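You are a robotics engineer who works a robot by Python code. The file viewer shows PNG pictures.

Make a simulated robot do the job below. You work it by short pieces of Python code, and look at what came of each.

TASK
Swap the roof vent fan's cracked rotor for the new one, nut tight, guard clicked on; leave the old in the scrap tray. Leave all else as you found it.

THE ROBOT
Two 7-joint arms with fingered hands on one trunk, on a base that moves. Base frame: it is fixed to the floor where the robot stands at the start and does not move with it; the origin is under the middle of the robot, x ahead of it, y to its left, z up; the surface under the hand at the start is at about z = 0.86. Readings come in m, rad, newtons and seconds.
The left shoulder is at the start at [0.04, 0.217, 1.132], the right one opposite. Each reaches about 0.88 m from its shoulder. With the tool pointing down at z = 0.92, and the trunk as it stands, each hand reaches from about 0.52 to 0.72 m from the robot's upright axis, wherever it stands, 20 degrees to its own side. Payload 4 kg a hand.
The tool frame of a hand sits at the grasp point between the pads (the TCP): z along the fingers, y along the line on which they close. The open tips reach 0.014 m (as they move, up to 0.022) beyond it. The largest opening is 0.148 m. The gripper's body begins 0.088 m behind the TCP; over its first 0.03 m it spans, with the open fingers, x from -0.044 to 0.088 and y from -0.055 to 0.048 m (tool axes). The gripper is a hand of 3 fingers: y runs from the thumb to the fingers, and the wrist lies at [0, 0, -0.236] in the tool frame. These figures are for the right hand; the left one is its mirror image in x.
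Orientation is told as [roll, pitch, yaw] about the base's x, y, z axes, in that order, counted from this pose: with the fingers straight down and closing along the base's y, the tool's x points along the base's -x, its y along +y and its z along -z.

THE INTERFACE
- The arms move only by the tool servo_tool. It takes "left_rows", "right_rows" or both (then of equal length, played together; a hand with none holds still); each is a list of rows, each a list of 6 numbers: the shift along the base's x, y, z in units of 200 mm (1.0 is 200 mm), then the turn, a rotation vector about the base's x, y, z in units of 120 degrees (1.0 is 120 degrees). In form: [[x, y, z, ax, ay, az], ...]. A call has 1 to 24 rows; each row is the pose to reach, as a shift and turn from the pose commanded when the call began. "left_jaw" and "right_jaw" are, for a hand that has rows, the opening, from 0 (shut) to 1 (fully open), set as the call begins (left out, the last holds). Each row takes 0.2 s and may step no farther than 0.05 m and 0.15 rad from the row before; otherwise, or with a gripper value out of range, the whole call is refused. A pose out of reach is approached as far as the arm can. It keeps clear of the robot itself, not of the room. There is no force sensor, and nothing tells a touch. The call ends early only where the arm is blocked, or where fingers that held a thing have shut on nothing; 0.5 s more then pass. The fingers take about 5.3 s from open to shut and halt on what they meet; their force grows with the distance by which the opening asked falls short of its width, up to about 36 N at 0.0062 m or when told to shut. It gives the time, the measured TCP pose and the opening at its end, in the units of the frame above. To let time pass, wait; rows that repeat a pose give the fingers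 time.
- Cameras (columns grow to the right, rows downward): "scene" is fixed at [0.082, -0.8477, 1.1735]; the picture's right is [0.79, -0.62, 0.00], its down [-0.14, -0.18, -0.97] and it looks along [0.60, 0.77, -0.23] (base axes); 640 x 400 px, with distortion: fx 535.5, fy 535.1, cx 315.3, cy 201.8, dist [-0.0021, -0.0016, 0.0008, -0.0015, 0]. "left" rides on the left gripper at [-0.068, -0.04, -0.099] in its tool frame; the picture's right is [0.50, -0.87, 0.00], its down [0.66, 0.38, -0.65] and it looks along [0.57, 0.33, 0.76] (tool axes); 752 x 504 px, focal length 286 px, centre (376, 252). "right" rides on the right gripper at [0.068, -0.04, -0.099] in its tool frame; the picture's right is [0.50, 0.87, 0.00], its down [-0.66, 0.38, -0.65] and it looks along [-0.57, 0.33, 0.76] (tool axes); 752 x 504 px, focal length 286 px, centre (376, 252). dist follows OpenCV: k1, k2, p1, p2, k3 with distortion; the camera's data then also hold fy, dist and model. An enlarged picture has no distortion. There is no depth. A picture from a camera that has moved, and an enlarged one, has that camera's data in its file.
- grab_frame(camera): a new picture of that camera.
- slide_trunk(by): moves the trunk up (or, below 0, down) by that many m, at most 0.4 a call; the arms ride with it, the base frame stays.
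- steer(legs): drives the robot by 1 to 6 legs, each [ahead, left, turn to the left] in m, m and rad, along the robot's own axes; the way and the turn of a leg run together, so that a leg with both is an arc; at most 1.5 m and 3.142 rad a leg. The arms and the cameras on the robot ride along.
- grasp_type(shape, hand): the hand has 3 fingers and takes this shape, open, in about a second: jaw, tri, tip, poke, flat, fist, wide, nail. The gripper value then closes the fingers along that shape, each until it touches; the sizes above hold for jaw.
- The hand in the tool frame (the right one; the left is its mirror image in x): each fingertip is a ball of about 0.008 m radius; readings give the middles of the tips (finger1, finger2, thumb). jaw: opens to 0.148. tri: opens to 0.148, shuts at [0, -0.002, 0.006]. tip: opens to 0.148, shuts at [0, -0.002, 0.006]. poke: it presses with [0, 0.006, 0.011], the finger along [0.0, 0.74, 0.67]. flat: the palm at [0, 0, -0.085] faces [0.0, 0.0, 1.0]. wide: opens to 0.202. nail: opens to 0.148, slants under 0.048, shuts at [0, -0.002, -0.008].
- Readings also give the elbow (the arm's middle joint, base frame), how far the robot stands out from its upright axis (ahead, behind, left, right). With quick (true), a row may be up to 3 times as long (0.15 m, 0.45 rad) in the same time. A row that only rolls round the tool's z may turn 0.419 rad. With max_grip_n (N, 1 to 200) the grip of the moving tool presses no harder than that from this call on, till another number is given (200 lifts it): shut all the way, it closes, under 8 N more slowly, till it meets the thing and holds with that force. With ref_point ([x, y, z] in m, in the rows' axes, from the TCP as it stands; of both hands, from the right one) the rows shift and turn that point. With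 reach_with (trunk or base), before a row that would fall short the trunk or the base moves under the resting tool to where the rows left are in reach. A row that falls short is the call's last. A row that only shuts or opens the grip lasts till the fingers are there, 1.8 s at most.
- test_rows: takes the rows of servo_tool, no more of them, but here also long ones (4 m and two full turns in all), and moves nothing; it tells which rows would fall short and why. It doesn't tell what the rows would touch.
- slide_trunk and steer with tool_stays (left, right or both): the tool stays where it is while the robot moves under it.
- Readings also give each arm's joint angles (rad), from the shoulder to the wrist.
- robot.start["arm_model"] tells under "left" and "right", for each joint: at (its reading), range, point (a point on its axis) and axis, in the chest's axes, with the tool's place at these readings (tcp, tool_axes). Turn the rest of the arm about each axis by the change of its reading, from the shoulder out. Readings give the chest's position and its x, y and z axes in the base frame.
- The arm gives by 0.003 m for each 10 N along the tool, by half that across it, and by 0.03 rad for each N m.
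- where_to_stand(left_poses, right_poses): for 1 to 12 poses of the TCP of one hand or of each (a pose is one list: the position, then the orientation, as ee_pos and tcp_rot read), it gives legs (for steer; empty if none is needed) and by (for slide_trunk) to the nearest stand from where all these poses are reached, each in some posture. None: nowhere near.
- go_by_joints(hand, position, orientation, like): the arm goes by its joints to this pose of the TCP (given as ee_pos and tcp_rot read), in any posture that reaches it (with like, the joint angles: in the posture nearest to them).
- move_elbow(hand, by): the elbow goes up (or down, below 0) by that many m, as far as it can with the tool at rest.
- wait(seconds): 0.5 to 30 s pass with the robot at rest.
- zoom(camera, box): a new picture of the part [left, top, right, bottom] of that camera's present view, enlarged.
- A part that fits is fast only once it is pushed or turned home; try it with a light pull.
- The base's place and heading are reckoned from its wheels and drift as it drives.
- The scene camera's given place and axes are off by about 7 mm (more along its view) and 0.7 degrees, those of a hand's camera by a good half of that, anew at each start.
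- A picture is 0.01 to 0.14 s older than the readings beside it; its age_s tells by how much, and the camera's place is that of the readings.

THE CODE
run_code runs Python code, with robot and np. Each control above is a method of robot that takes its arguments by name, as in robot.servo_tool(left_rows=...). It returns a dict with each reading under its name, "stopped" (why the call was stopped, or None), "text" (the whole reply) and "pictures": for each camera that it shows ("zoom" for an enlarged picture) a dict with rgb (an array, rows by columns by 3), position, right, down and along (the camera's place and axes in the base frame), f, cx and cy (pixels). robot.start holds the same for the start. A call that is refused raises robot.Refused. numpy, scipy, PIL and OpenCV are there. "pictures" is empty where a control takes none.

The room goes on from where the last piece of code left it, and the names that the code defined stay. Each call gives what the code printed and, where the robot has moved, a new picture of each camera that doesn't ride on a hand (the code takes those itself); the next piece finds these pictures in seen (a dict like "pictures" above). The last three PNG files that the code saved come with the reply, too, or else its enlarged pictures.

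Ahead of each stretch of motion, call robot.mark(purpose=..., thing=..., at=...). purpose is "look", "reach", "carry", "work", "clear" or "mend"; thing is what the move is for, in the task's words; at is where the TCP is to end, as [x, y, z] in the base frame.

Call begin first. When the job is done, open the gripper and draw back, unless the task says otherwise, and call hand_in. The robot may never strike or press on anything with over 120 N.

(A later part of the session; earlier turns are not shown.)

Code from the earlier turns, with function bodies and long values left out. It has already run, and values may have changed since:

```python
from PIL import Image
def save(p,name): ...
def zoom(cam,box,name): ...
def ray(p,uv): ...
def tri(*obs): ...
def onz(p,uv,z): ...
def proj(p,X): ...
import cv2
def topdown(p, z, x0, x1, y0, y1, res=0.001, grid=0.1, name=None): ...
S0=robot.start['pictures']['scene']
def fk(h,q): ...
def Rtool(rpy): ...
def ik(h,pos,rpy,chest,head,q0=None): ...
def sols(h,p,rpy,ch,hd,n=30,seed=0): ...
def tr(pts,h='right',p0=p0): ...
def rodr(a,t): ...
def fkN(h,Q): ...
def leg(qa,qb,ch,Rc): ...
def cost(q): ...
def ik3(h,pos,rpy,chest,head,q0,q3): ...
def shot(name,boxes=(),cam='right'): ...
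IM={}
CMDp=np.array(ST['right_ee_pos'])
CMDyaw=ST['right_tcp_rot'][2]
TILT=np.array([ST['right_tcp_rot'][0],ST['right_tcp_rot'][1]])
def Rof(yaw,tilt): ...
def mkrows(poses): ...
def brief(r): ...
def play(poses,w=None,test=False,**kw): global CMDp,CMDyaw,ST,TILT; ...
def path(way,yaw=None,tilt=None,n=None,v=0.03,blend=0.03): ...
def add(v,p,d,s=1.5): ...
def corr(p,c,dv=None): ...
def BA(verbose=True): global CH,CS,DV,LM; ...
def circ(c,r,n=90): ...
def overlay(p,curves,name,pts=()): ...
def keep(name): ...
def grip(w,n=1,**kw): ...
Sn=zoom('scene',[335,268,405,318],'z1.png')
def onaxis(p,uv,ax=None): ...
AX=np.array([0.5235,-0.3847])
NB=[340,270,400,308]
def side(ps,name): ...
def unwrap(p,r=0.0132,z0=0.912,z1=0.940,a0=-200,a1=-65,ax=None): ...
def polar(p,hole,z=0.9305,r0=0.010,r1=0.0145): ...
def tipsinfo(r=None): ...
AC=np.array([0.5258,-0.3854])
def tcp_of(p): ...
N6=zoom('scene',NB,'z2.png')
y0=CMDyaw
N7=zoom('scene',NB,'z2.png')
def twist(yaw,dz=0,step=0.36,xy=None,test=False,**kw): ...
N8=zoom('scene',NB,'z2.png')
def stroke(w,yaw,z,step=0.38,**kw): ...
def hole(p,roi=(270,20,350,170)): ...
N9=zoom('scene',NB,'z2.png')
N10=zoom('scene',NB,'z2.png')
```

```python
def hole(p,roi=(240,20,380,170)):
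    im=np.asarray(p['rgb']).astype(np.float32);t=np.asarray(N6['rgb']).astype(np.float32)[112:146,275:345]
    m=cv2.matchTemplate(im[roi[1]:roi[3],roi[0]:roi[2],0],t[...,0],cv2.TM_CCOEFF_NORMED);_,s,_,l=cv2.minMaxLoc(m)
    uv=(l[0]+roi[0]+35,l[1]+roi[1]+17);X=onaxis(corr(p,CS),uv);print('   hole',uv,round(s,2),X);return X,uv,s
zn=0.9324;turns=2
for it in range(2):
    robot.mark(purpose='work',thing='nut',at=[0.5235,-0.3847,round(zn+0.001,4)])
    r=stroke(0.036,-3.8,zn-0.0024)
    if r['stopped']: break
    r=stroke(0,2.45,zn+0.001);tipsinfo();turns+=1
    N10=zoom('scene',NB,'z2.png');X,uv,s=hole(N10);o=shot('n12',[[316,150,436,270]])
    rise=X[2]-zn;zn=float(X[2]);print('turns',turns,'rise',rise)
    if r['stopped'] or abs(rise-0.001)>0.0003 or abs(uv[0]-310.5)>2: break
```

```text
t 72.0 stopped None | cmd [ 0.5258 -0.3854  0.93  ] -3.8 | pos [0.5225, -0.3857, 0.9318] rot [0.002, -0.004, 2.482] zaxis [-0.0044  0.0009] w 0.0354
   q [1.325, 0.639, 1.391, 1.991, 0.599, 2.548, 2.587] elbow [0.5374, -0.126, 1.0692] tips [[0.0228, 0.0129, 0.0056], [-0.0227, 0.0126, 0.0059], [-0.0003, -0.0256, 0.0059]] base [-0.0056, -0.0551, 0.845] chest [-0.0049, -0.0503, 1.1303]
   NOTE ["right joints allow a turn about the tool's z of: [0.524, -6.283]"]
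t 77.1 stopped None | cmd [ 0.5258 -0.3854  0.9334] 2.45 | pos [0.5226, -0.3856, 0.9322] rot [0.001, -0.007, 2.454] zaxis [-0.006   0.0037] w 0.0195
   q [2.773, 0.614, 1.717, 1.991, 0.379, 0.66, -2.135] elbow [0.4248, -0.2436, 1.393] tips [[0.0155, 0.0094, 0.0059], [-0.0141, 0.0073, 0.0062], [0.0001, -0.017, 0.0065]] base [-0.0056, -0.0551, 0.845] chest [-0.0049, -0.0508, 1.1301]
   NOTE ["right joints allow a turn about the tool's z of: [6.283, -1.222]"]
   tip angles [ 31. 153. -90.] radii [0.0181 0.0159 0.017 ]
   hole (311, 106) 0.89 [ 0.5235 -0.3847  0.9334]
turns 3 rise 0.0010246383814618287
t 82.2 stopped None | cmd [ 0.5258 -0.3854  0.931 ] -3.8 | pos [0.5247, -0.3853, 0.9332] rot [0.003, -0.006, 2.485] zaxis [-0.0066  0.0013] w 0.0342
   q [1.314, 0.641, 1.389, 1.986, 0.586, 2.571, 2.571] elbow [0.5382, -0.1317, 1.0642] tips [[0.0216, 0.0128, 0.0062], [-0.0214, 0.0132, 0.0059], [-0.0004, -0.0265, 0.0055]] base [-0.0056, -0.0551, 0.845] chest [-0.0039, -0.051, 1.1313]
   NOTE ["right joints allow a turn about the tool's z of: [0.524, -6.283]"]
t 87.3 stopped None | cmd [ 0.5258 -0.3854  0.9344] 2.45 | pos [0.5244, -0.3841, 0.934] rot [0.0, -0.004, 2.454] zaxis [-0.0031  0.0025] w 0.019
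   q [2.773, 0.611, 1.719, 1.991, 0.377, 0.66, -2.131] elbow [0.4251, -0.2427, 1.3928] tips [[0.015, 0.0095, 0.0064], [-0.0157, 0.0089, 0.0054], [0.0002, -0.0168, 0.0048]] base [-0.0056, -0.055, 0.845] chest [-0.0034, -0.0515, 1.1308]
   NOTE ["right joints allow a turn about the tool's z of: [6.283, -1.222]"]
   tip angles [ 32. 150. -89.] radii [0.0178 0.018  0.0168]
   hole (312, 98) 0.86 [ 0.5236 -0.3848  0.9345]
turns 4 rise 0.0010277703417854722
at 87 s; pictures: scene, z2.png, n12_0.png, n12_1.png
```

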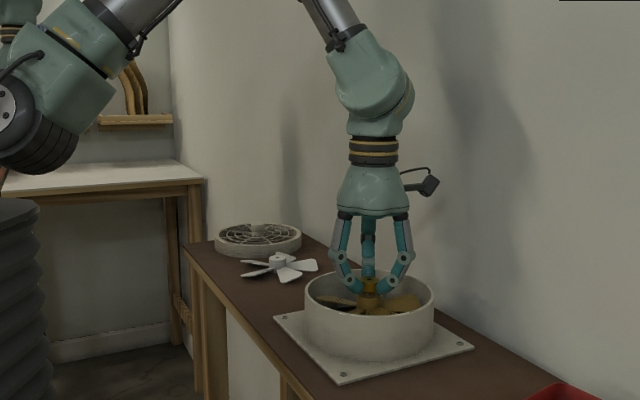

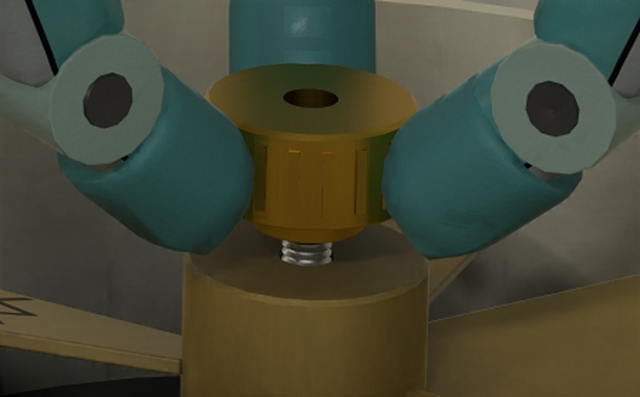

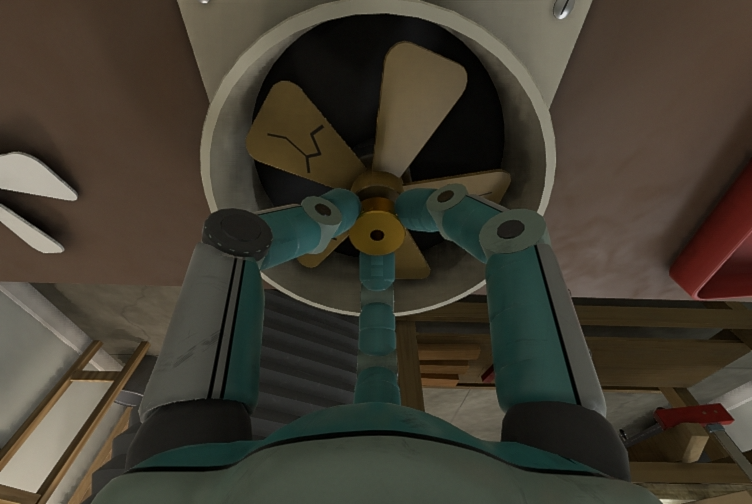

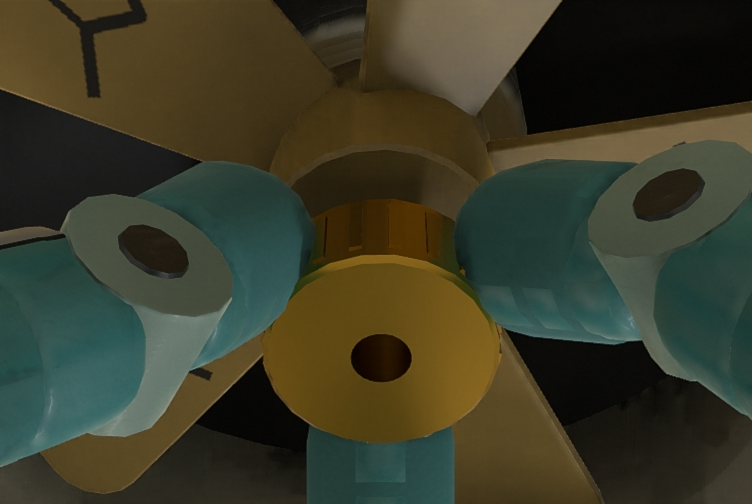

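```python
for it in range(3):
    robot.mark(purpose='work',thing='nut',at=[0.5235,-0.3847,round(zn+0.001,4)])
    r=stroke(0.036,-3.8,zn-0.0024)
    if r['stopped']: break
    N9=zoom('scene',NB,'z1.png');X,uv,s=hole(N9)
    if abs(X[2]-zn)>0.0004 or abs(uv[0]-311)>3: break
    r=stroke(0,2.45,zn+0.001);tipsinfo();turns+=1
    N10=zoom('scene',NB,'z2.png');X,uv,s=hole(N10);o=shot('n12',[[316,150,436,270]])
    rise=X[2]-zn;zn=float(X[2]);print('turns',turns,'rise',rise)
    if r['stopped'] or abs(rise-0.001)>0.0003 or abs(uv[0]-311.5)>2: break
```

```text
t 92.5 stopped None | cmd [ 0.5258 -0.3854  0.9321] -3.8 | pos [0.5247, -0.3847, 0.9337] rot [0.005, -0.002, 2.482] zaxis [-0.0046 -0.0027] w 0.0362
   q [1.311, 0.642, 1.379, 1.99, 0.56, 2.601, 2.548] elbow [0.5414, -0.1309, 1.0633] tips [[0.0206, 0.0133, 0.0062], [-0.0224, 0.0133, 0.006], [0.0004, -0.0267, 0.0062]] base [-0.0056, -0.0551, 0.845] chest [-0.0035, -0.0521, 1.1291]
   NOTE ["right joints allow a turn about the tool's z of: [0.524, -6.283]"]
   hole (311, 98) 0.95 [ 0.5235 -0.3847  0.9344]
t 97.6 stopped None | cmd [ 0.5258 -0.3854  0.9355] 2.45 | pos [0.5244, -0.3851, 0.9371] rot [-0.001, -0.002, 2.451] zaxis [-0.0009  0.002 ] w 0.0219
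   q [2.759, 0.604, 1.716, 1.988, 0.391, 0.677, -2.149] elbow [0.4255, -0.2382, 1.3944] tips [[0.0161, 0.009, 0.0056], [-0.0153, 0.0082, 0.0067], [-0.0001, -0.0177, 0.0052]] base [-0.0056, -0.0551, 0.845] chest [-0.0041, -0.0514, 1.1306]
   NOTE ["right joints allow a turn about the tool's z of: [6.283, -1.222]"]
   tip angles [ 29. 152. -90.] radii [0.0184 0.0174 0.0177]
   hole (317, 65) 0.89 [ 0.5239 -0.3851  0.9387]
turns 5 rise 0.004237166285392724
at 98 s; pictures: scene, z2.png, n12_0.png, n12_1.png
```

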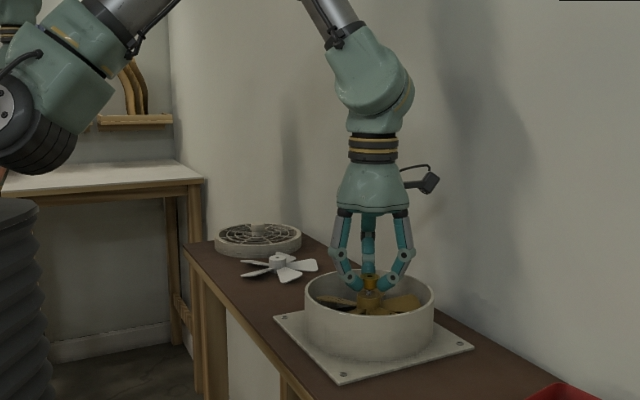

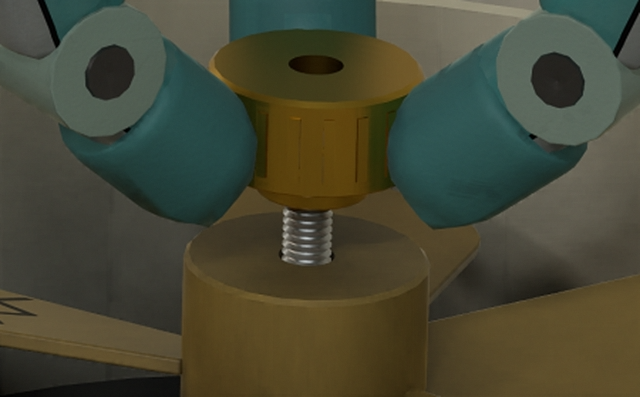

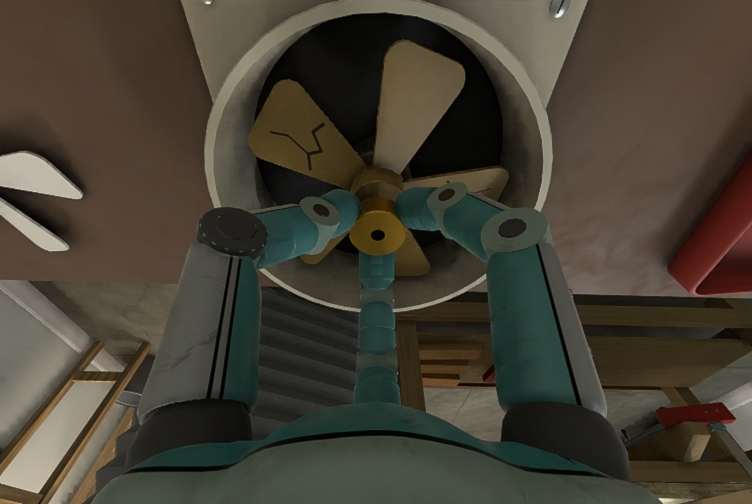

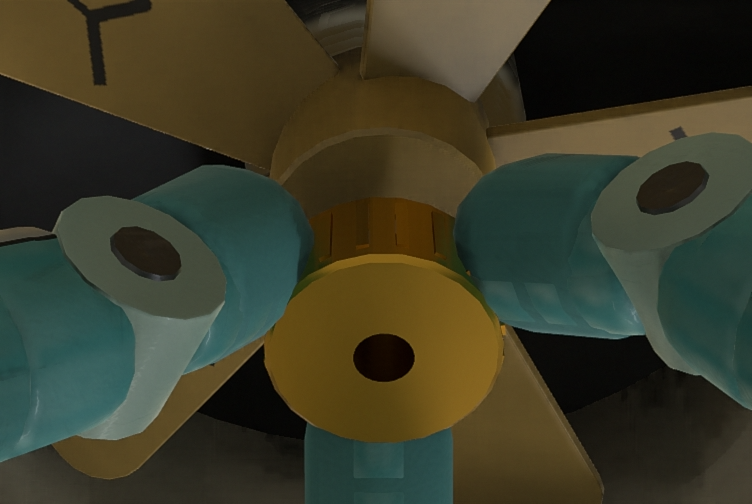

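```python
NUTFREE=dict(cmd=CMDp.copy(),img=IM['n12'],scene=N10)
robot.mark(purpose='carry',thing='nut',at=[0.513,-0.545,0.876])
ps=path([[*AC,0.962],[0.515,-0.545,0.958],[0.515,-0.545,0.880]],yaw=0.54,n=16,blend=0.02)
play(ps,test=True)
r=play(ps);tipsinfo()
SH=zoom('scene',NB,'z1.png')
u=proj(corr(S0,CS),[0.513,-0.545,0.872]);print(u);NB2=[int(u[0]-40),int(u[1]-28),int(u[0]+40),int(u[1]+22)]
Sx=zoom('scene',NB2,'z2.png');o=shot('h',[[316,150,436,270]]);keep('h')
side([SH,Sx],'s1.png')
```

```text
every row is in reach
right fingertips at the last pose, as now bent (base frame): [[0.495, -0.545, 0.877], [0.522, -0.53, 0.876], [0.522, -0.559, 0.877]]
t 101.5 stopped None | cmd [ 0.515 -0.545  0.88 ] 0.54 | pos [0.5128, -0.5446, 0.8822] rot [-0.002, -0.001, 0.539] zaxis [ 0.0019 -0.0012] w 0.022
   q [2.368, 1.016, 1.45, 1.574, 0.791, 1.201, -0.946] elbow [0.5002, -0.3003, 1.2538] tips [[0.0161, 0.009, 0.0056], [-0.0153, 0.0082, 0.0067], [-0.0001, -0.0177, 0.0052]] base [-0.0056, -0.0551, 0.845] chest [-0.0036, -0.0519, 1.1306]
   NOTE ["right joints allow a turn about the tool's z of: [4.887, -2.443]"]
   tip angles [ 29. 152. -90.] radii [0.0184 0.0174 0.0177]
[465.6979 380.56  ]
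Traceback (most recent call last):
  File "code41", line 9, in <module>
    Sx=zoom('scene',NB2,'z2.png');o=shot('h',[[316,150,436,270]]);keep('h')
  File "code2", line 3, in zoom
    r=robot.zoom(camera=cam,box=box); p=r['pictures']['zoom']; save(p,name); return p
Refused: 402 is not a number from 0 to 400
at 101 s; pictures: scene, z1.png
```

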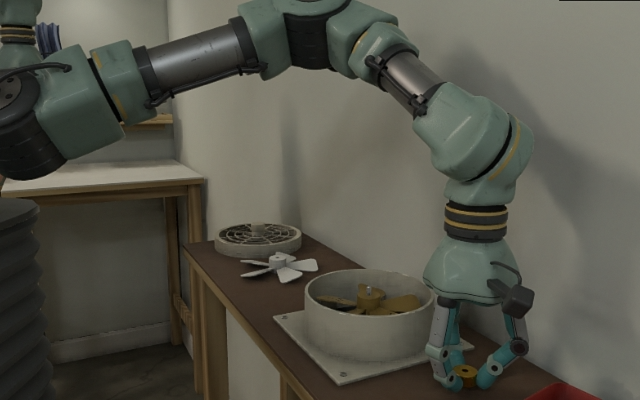

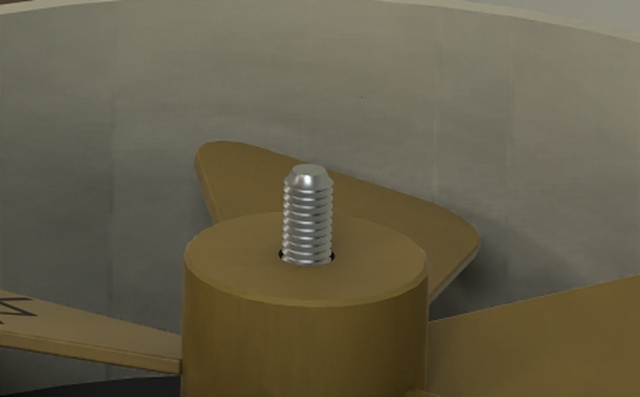

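```python
NB2=[425,350,505,400]
Sx0=zoom('scene',NB2,'z2.png');o=shot('h',[[316,150,436,270]]);keep('h')
print('shaft top',onaxis(corr(SH,CS),(309,170)),'hub top',onaxis(corr(SH,CS),(307,256)))
r=play(path([[0.515,-0.545,0.873]],n=4));tipsinfo()
Sx=zoom('scene',NB2,'z2.png');o=shot('h2',[[316,150,436,270]])
side([Sx0,Sx],'s1.png');side([IM['h'][1],IM['h2'][1]],'s2.png');save(o[0],'s3.png')
```

```text
shaft top [ 0.5235 -0.3847  0.9252] hub top [ 0.5235 -0.3847  0.9141]
t 102.6 stopped None | cmd [ 0.515 -0.545  0.873] 0.54 | pos [0.5123, -0.5444, 0.8762] rot [-0.001, 0.001, 0.539] zaxis [-0.0003 -0.0014] w 0.022
   q [2.361, 1.026, 1.464, 1.567, 0.796, 1.19, -0.939] elbow [0.5004, -0.3017, 1.2505] tips [[0.0161, 0.009, 0.0056], [-0.0153, 0.0082, 0.0067], [-0.0001, -0.0177, 0.0052]] base [-0.0056, -0.0551, 0.845] chest [-0.0037, -0.0518, 1.1308]
   NOTE ["right joints allow a turn about the tool's z of: [4.887, -2.443]"]
   tip angles [ 29. 152. -90.] radii [0.0184 0.0174 0.0177]
at 103 s; pictures: scene, s1.png, s2.png, s3.png
```

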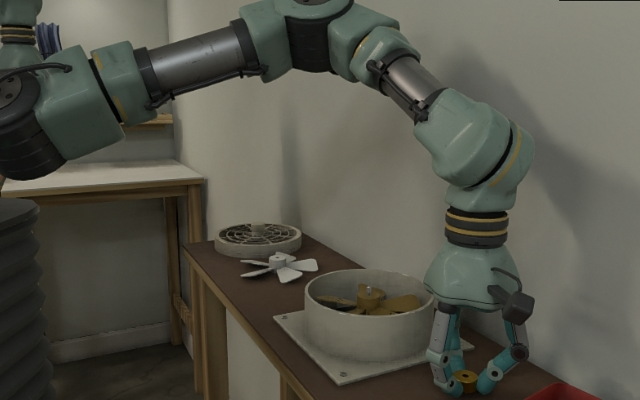

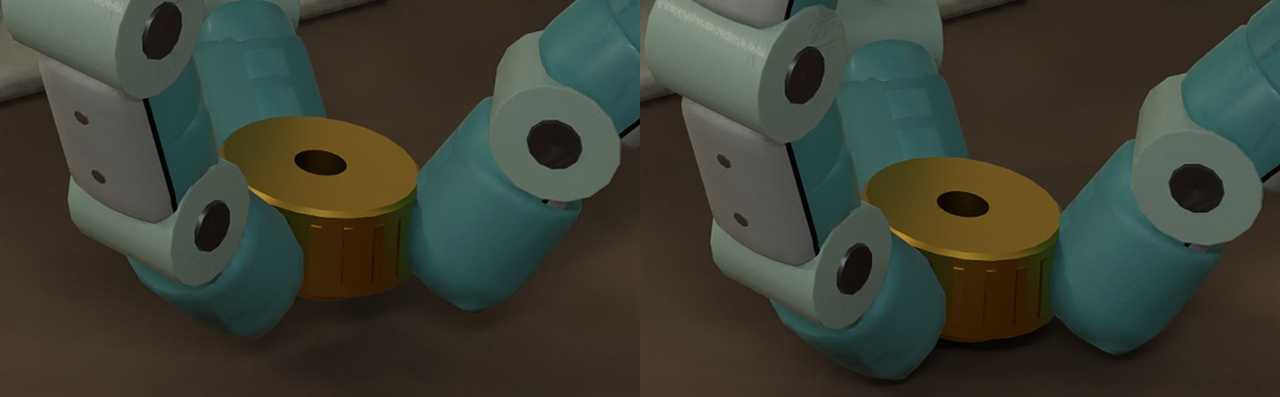

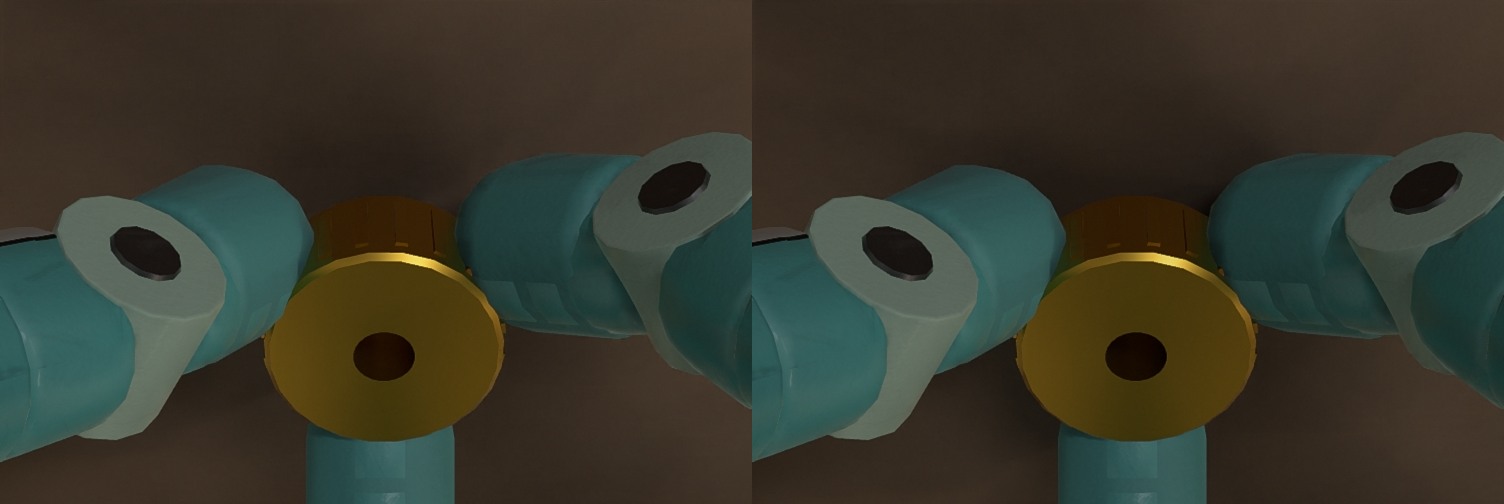

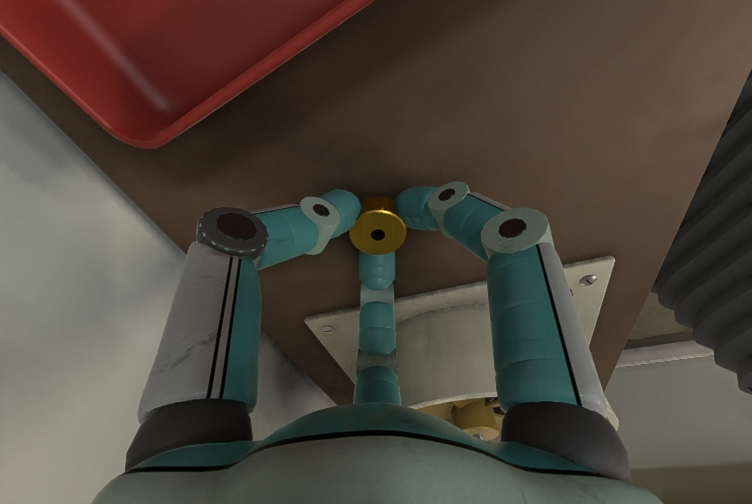

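```python
print(onaxis(corr(Sx0,CS),(321,162),np.array([0.5125,-0.5445])),onaxis(corr(Sx,CS),(323,204),np.array([0.5125,-0.5445])))
t1=topdown(corr(IM['n12'][0],CH),0.898,AX[0]-0.08,AX[0]+0.08,AX[1]-0.08,AX[1]+0.08,res=0.0003,grid=0)
t2=topdown(corr(IM['n7'][0],CH),0.898,AX[0]-0.08,AX[0]+0.08,AX[1]-0.08,AX[1]+0.08,res=0.0003,grid=0)
Image.fromarray(np.hstack([t1,t2])).save('s1.png')
So=zoom('scene',[310,265,430,335],'z1.png')
Sr=zoom('scene',[235,240,325,295],'z2.png')
overlay(corr(So,CS),[circ([*AX,z],0.015,36) for z in (0.914,0.904,0.899)],'z1.png')
RX=np.array([0.557,-0.123])
overlay(corr(Sr,CS),[circ([*RX,z],0.015,24) for z in (0.8916,0.86)],'z2.png')
```

```text
[ 0.5124 -0.5443  0.8833] [ 0.5127 -0.5448  0.8773]
at 103 s; pictures: s1.png, z1.png, z2.png
```

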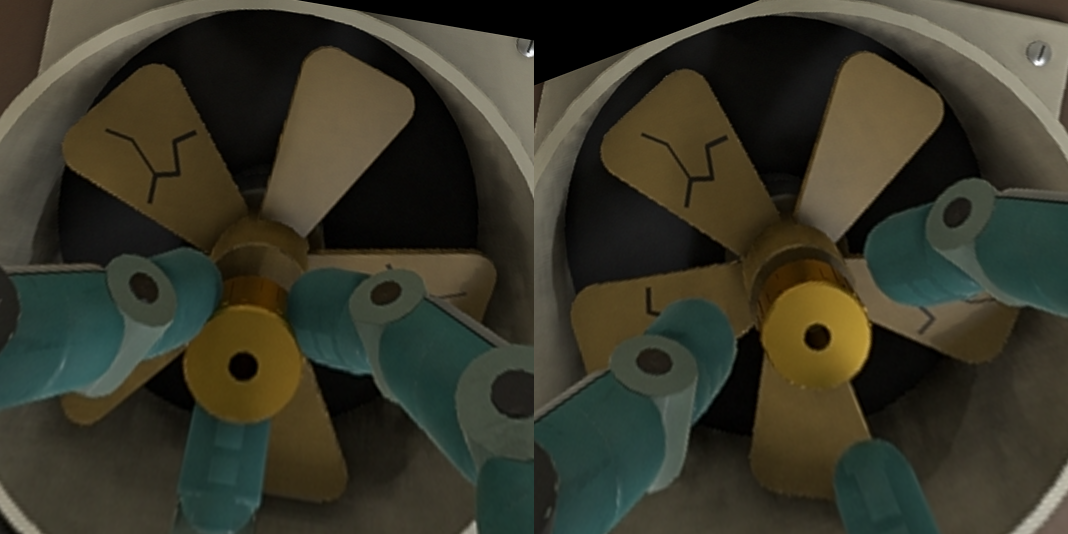

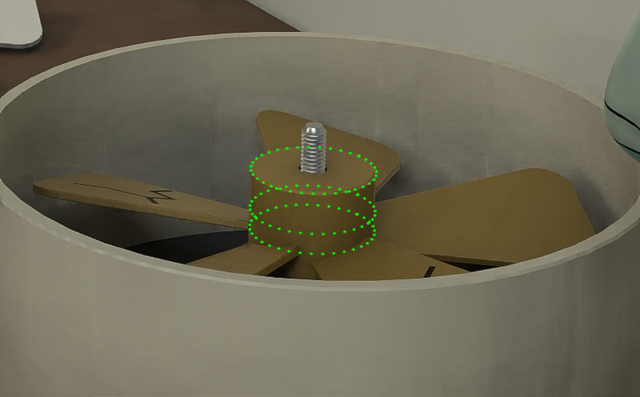

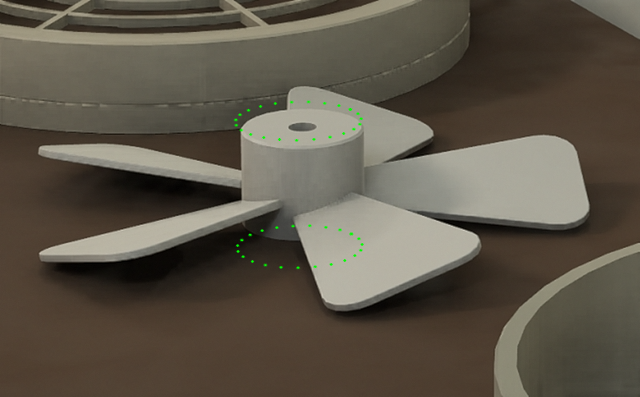

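```python
NUTP=dict(cmd=CMDp.copy(),yaw=CMDyaw)
robot.mark(purpose='clear',thing='nut',at=[0.5125,-0.5445,0.876])
r=grip(0.041)
robot.mark(purpose='reach',thing='cracked rotor',at=[0.5235,-0.3847,0.9145])
r=play(path([[0.515,-0.545,0.958],[*AC,0.962],[*AC,0.9125]],yaw=0.42,n=17,blend=0.02));tipsinfo()
Snut=zoom('scene',NB2,'z2.png');So2=zoom('scene',[325,265,415,322],'z1.png');o=shot('i',[[316,150,436,270]]);keep('i')
side([Snut,So2],'s1.png')
```

```text
t 103.8 stopped None | cmd [ 0.515 -0.545  0.873] 0.54 | pos [0.5122, -0.5443, 0.8761] rot [-0.001, 0.001, 0.539] zaxis [-0.0003 -0.0014] w 0.0405
   q [2.361, 1.026, 1.464, 1.567, 0.798, 1.189, -0.941] elbow [0.5004, -0.3017, 1.2505] tips [[0.025, 0.0141, 0.0061], [-0.0239, 0.0142, 0.0063], [-0.0004, -0.0279, 0.0051]] base [-0.0056, -0.0551, 0.845] chest [-0.0038, -0.0518, 1.1308]
   NOTE ["right joints allow a turn about the tool's z of: [4.887, -2.443]"]
t 107.7 stopped None | cmd [ 0.5258 -0.3854  0.9125] 0.42 | pos [0.5231, -0.3858, 0.9165] rot [-0.002, -0.003, 0.421] zaxis [ 0.0036 -0.0006] w 0.0408
   q [2.14, 0.595, 1.618, 2.004, 0.93, 1.237, -0.86] elbow [0.5147, -0.1394, 1.2795] tips [[0.025, 0.0141, 0.0061], [-0.0239, 0.0142, 0.0063], [-0.0004, -0.0279, 0.0051]] base [-0.0056, -0.0551, 0.845] chest [-0.004, -0.0505, 1.1306]
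   NOTE ["right joints allow a turn about the tool's z of: [4.887, -3.316]"]
   tip angles [ 29. 149. -91.] radii [0.0287 0.0278 0.0279]
at 108 s; pictures: scene, i_0.png, i_1.png, s1.png
```

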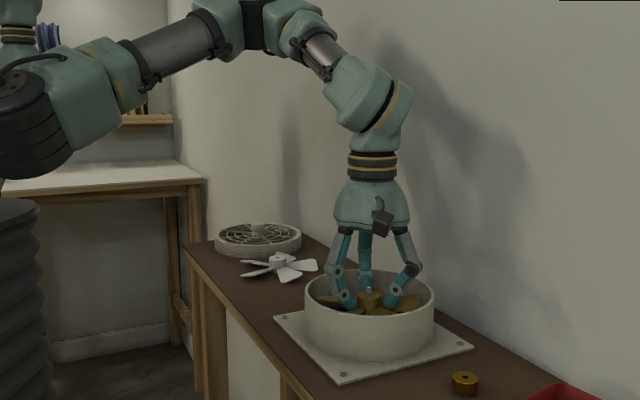

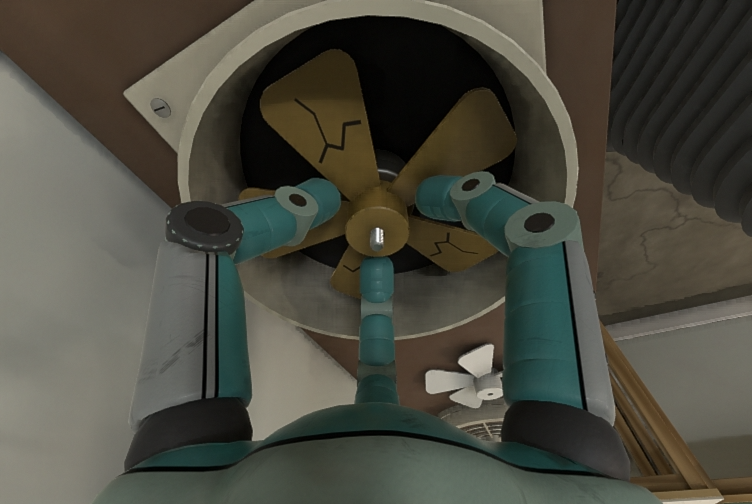

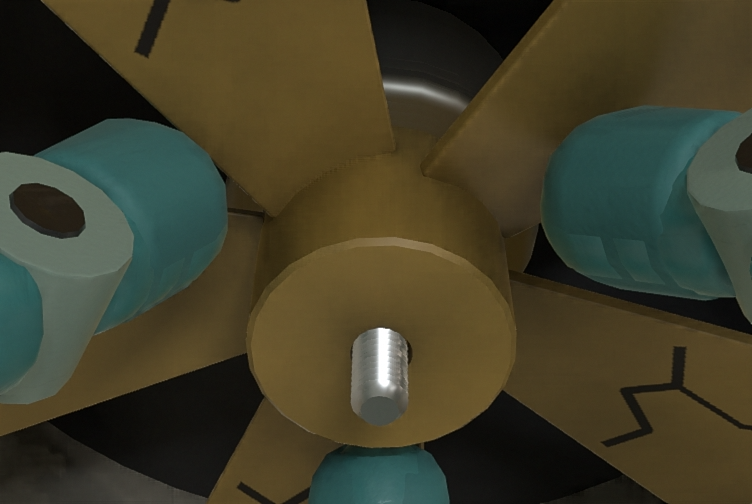

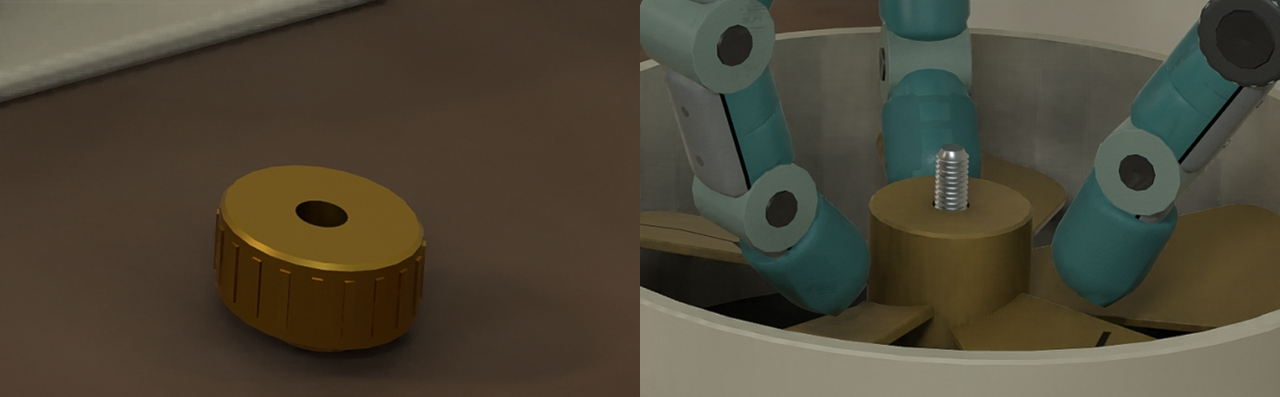

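```python
r=grip(0,max_grip_n=15);tipsinfo();o=shot('i2',[[316,150,436,270]]);So3=zoom('scene',[325,245,415,322],'z1.png')
robot.mark(purpose='work',thing='cracked rotor',at=[0.5235,-0.3847,0.965])
r=play(path([[*AC,0.9625]],n=11));tipsinfo()
So4=zoom('scene',[325,245,415,322],'z1.png');o=shot('i3',[[316,150,436,270]]);keep('i3')
side([So3,So4],'s1.png');side([IM['i2'][1],IM['i3'][1]],'s2.png');save(o[0],'s3.png')
```

```text
t 109.0 stopped None | cmd [ 0.5258 -0.3854  0.9125] 0.42 | pos [0.5227, -0.3855, 0.9155] rot [-0.002, -0.003, 0.423] zaxis [ 0.0036 -0.0006] w 0.0247
   q [2.14, 0.595, 1.62, 2.004, 0.932, 1.236, -0.862] elbow [0.5147, -0.1394, 1.2795] tips [[0.0176, 0.011, 0.0056], [-0.0168, 0.0093, 0.0051], [0.0001, -0.0201, 0.0064]] base [-0.0056, -0.0551, 0.845] chest [-0.0038, -0.0504, 1.1305]
   NOTE ["right joints allow a turn about the tool's z of: [4.887, -3.316]"]
   tip angles [ 32. 151. -90.] radii [0.0208 0.0192 0.0201]
t 111.7 stopped None | cmd [ 0.5258 -0.3854  0.9625] 0.42 | pos [0.5231, -0.3839, 0.9648] rot [-0.002, -0.003, 0.423] zaxis [ 0.0036 -0.0006] w 0.0247
   q [2.21, 0.534, 1.503, 1.981, 0.78, 1.328, -0.822] elbow [0.4987, -0.1292, 1.3103] tips [[0.0176, 0.011, 0.0056], [-0.0175, 0.0099, 0.0044], [0.0001, -0.0201, 0.0064]] base [-0.0056, -0.0551, 0.845] chest [-0.0041, -0.0505, 1.1305]
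   NOTE ["right joints allow a turn about the tool's z of: [4.887, -3.142]"]
   tip angles [ 32. 151. -90.] radii [0.0208 0.0201 0.0201]
at 112 s; pictures: scene, s1.png, s2.png, s3.png
```

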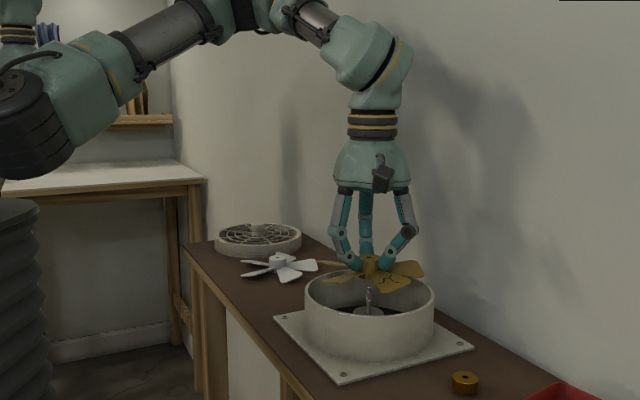

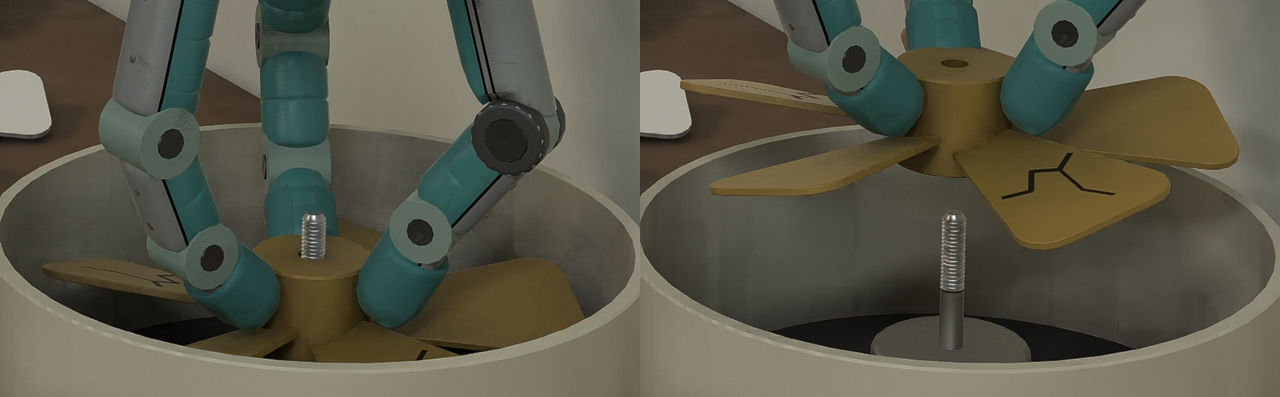

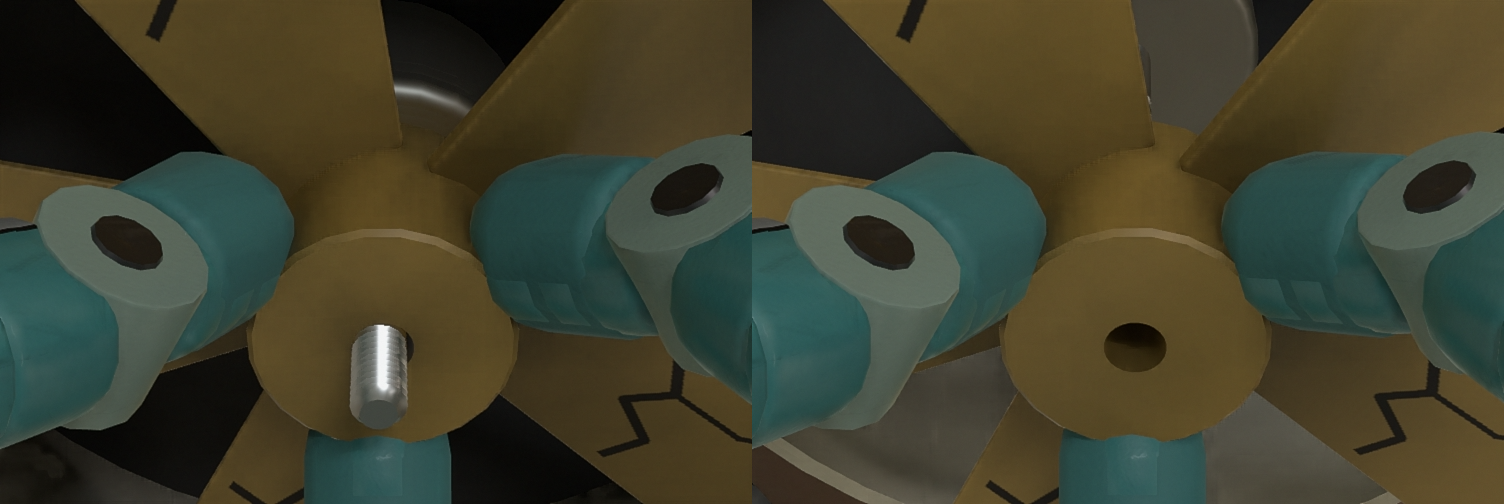

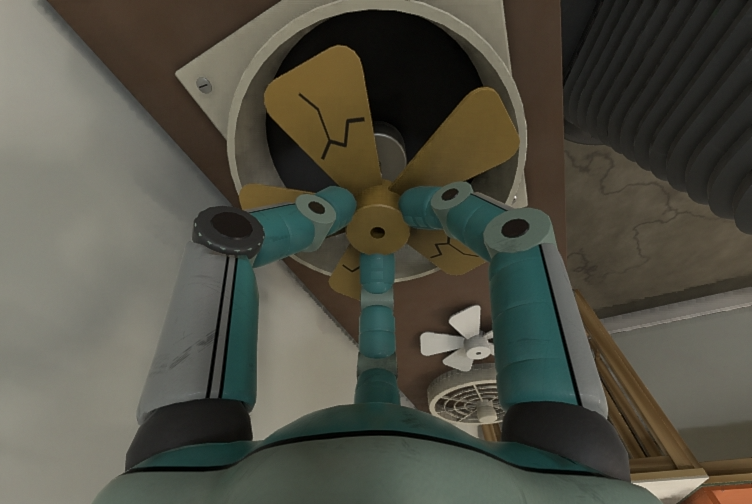

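```python
robot.mark(purpose='carry',thing='cracked rotor',at=[0.468,-0.703,0.890])
ps=path([[0.50,-0.55,0.968],[0.470,-0.703,0.95],[0.470,-0.703,0.893]],n=16)
play(ps,test=True)
r=play(ps);tipsinfo()
o=shot('j');keep('j')
SH2=zoom('scene',[325,245,415,322],'z1.png')
topdown(corr(o[0],CH),0.885,0.3,0.65,-0.87,-0.52,res=0.0007,name='t1.png');
```

```text
every row is in reach
right fingertips at the last pose, as now bent (base frame): [[0.448, -0.7, 0.889], [0.48, -0.687, 0.89], [0.476, -0.721, 0.889]]
t 115.4 stopped None | cmd [ 0.47  -0.703  0.893] 0.42 | pos [0.4673, -0.7032, 0.8969] rot [-0.002, -0.003, 0.423] zaxis [ 0.0036 -0.0006] w 0.0247
   q [2.618, 1.515, 0.635, 0.901, 0.892, 1.833, -1.026] elbow [0.4409, -0.4241, 1.1465] tips [[0.0176, 0.011, 0.0056], [-0.0175, 0.0099, 0.0044], [0.0001, -0.0201, 0.0064]] base [-0.0056, -0.0551, 0.845] chest [-0.0035, -0.0525, 1.1315]
   NOTE ["right joints allow a turn about the tool's z of: [4.014, -1.92]"]
   tip angles [ 32. 151. -90.] radii [0.0208 0.0201 0.0201]
at 115 s; pictures: scene, j_0.png, z1.png, t1.png
```

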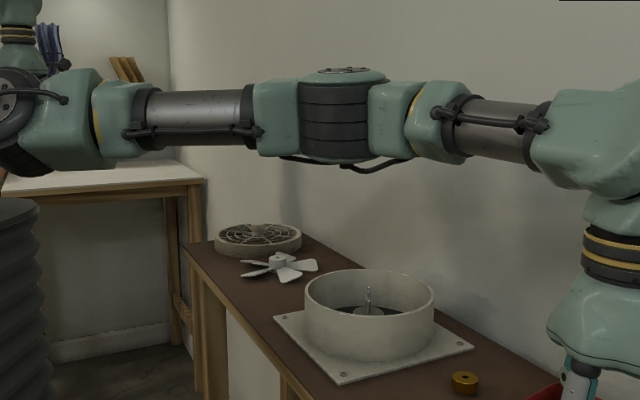

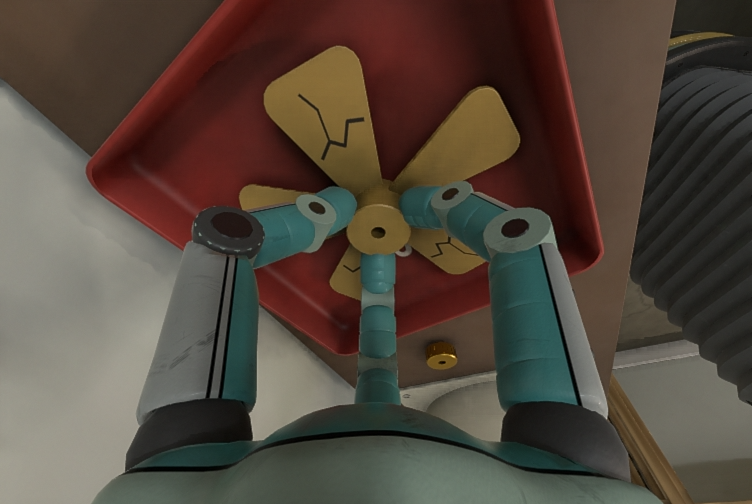

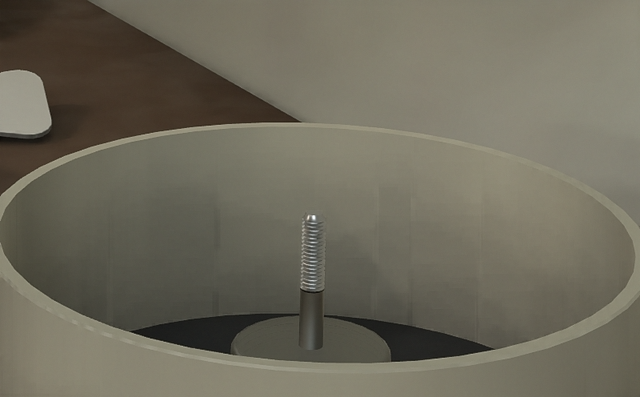

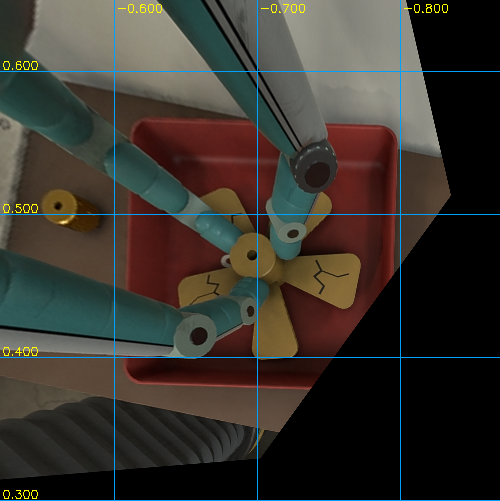

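```python
X,e=tri((corr(IM['i'][0],CH),(489,395)),(corr(IM['i3'][0],CH),(478,354)),(corr(Sr,CS),(302,127)),(corr(IM['a'][0],CH,DV['a']),(486.5,324)),(corr(IM['g1'][0],CH),(579.5,304)));print(X,e)
print([onz(p,uv,0.885) for p,uv in ((corr(IM['i'][0],CH),(489,395)),(corr(IM['i3'][0],CH),(478,354)),(corr(Sr,CS),(302,127)))])
robot.mark(purpose='carry',thing='cracked rotor',at=[0.468,-0.703,0.889])
r=play(path([[0.470,-0.703,0.886]],n=3));o=shot('j2',[[316,150,436,270]])
robot.mark(purpose='clear',thing='cracked rotor',at=[0.468,-0.703,0.889])
r=grip(0.044);o=shot('j3',[[316,150,436,270]])
side([IM['j2'][0],IM['j3'][0]],'s2.png')
robot.mark(purpose='reach',thing='new rotor',at=[0.562,-0.112,0.925])
ps=path([[0.470,-0.703,0.965],[0.525,-0.385,0.975],[0.564,-0.112,0.96],[0.564,-0.112,0.922]],n=22)
r=play(ps);tipsinfo()
o=shot('k',[[316,130,436,250]]);keep('k');Sk=zoom('scene',[235,215,325,295],'z2.png')
side([o[0],o[1]],'s1.png');side([IM['j2'][0],IM['j3'][0]],'s2.png')
```

```text
[ 0.5647 -0.113   0.8854] [0.0025, 0.0027, 0.0004, 0.0005, 0.0057]
[array([ 0.5677, -0.1118,  0.885 ]), array([ 0.5673, -0.114 ,  0.885 ]), array([ 0.5662, -0.1108,  0.885 ])]
t 116.5 stopped None | cmd [ 0.47  -0.703  0.886] 0.42 | pos [0.4679, -0.7024, 0.8899] rot [-0.002, -0.003, 0.421] zaxis [ 0.0036 -0.0006] w 0.0247
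   q [2.625, 1.515, 0.658, 0.901, 0.888, 1.799, -1.007] elbow [0.4406, -0.4238, 1.1459] tips [[0.0176, 0.011, 0.0056], [-0.0175, 0.0099, 0.0044], [0.0004, -0.0204, 0.0065]] base [-0.0056, -0.0551, 0.845] chest [-0.0036, -0.0523, 1.1315]
   NOTE ["right joints allow a turn about the tool's z of: [4.014, -1.92]"]
t 118.2 stopped None | cmd [ 0.47  -0.703  0.886] 0.42 | pos [0.468, -0.7023, 0.8902] rot [-0.002, -0.003, 0.421] zaxis [ 0.0036 -0.0006] w 0.0449
   q [2.623, 1.517, 0.654, 0.899, 0.892, 1.805, -1.009] elbow [0.4393, -0.4259, 1.1455] tips [[0.0253, 0.0148, 0.0056], [-0.0294, 0.0172, 0.0056], [-0.0001, -0.0301, 0.0059]] base [-0.0056, -0.0551, 0.845] chest [-0.0037, -0.0522, 1.1315]
   NOTE ["right joints allow a turn about the tool's z of: [4.014, -1.92]"]
t 123.2 stopped None | cmd [ 0.564 -0.112  0.922] 0.42 | pos [0.5618, -0.1114, 0.9243] rot [-0.002, -0.002, 0.421] zaxis [ 0.0026 -0.001 ] w 0.043
   q [1.724, -0.145, 1.62, 2.093, 0.909, 1.773, -0.497] elbow [0.4052, 0.1186, 1.1879] tips [[0.0253, 0.0148, 0.0056], [-0.0258, 0.0149, 0.0058], [-0.0001, -0.0301, 0.0059]] base [-0.0056, -0.0551, 0.845] chest [-0.004, -0.0489, 1.1309]
   NOTE ["right joints allow a turn about the tool's z of: [4.189, -4.189]"]
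   tip angles [ 30. 150. -90.] radii [0.0293 0.0298 0.0301]
at 123 s; pictures: scene, z2.png, s1.png, s2.png
```

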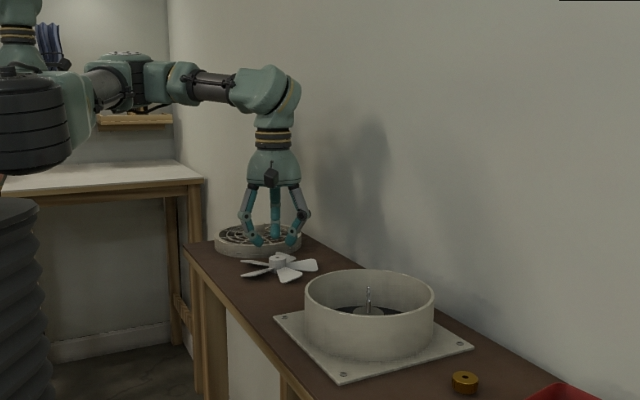

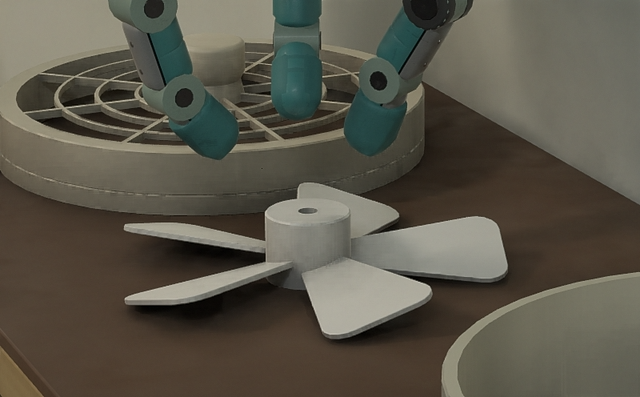

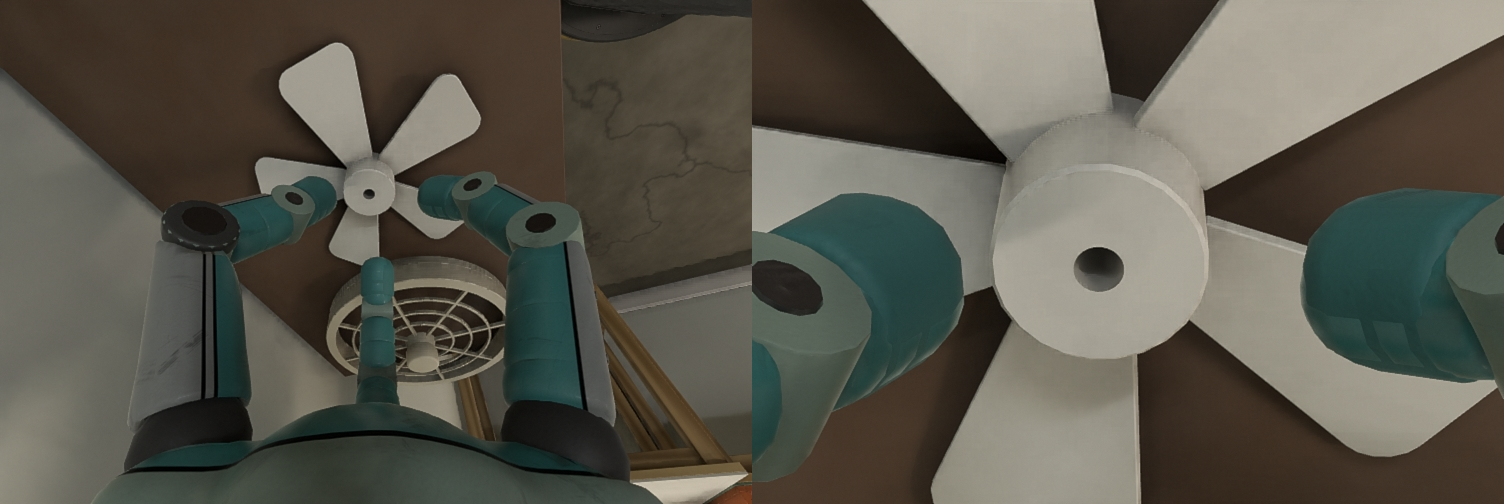

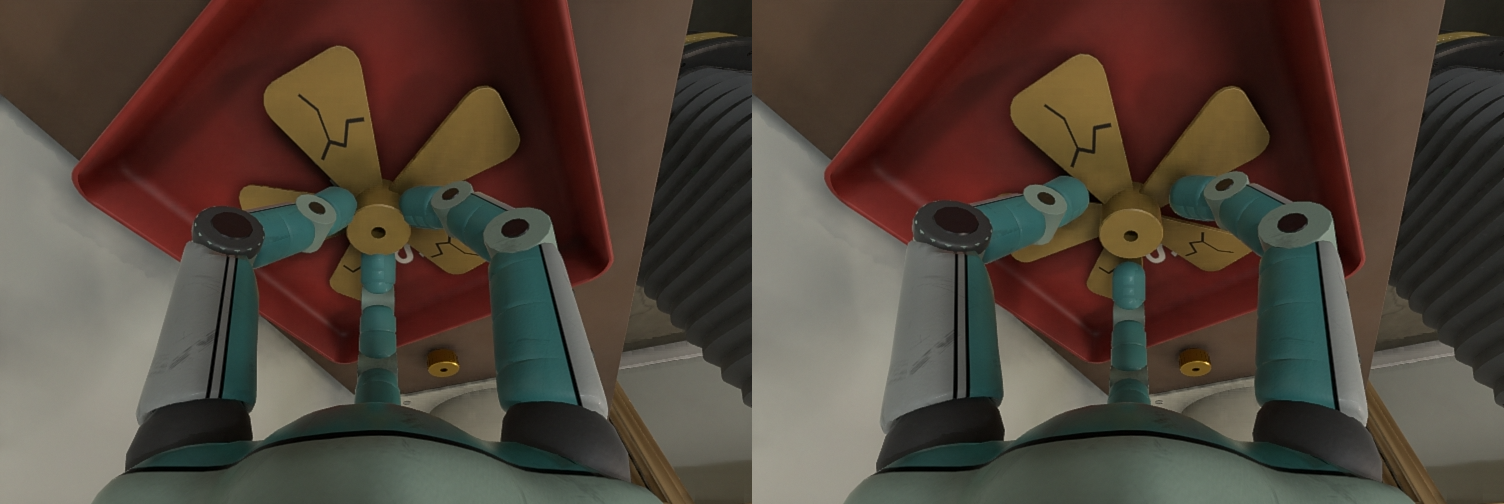

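```python
At=np.array([[0.5,0.866,0],[-0.656,0.379,-0.653],[-0.566,0.327,0.757]])
def toolcam(p):
    q=dict(p);q.update(position=np.array([0.0685,-0.0395,-0.099]),right=At[0],down=At[1],along=At[2]);return corr(q,CH)
print('old hub held',onz(toolcam(IM['i3'][1]),(383,347),0.001),'width',[onz(toolcam(IM['i3'][1]),u,0.001) for u in ((249,340),(519,340))])
for dz in (0.037,0.039,0.041):
    tc=toolcam(IM['k'][1]);X=onz(tc,(347,269),dz);w=np.linalg.norm(onz(tc,(241,265),dz)-onz(tc,(456,265),dz))
    print(dz,X,'dia',w,'world off',Rtool([0,0,0.42])@X)
tc=toolcam(IM['i3'][1]);print(np.linalg.norm(onz(tc,(249,340),0.001)-onz(tc,(519,340),0.001)))
print(tri((corr(IM['k'][1],CH),(347,269)),(corr(Sk,CS),(308,210.5))))
print('guard knob',onz(corr(IM['k'][0],CH),(425,357),0.906))
```

```text
old hub held [-0.0009 -0.0002  0.001 ] width [array([-0.0075, -0.0133,  0.001 ]), array([0.0074, 0.0122, 0.001 ])]
0.037 [-0.0036 -0.0042  0.037 ] dia 0.028445327686115535 world off [ 0.005  -0.0023 -0.037 ]
0.039 [-0.0046 -0.0037  0.039 ] dia 0.02884720069668994 world off [ 0.0057 -0.0015 -0.039 ]
0.041 [-0.0056 -0.0031  0.041 ] dia 0.029249073707264334 world off [ 0.0064 -0.0006 -0.041 ]
0.0295001229795728
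(array([ 0.5675, -0.1101,  0.8847]), [0.0004, 0.0004])
guard knob [0.6142 0.0308 0.906 ]
at 123 s; pictures: none, as the robot has not moved
```

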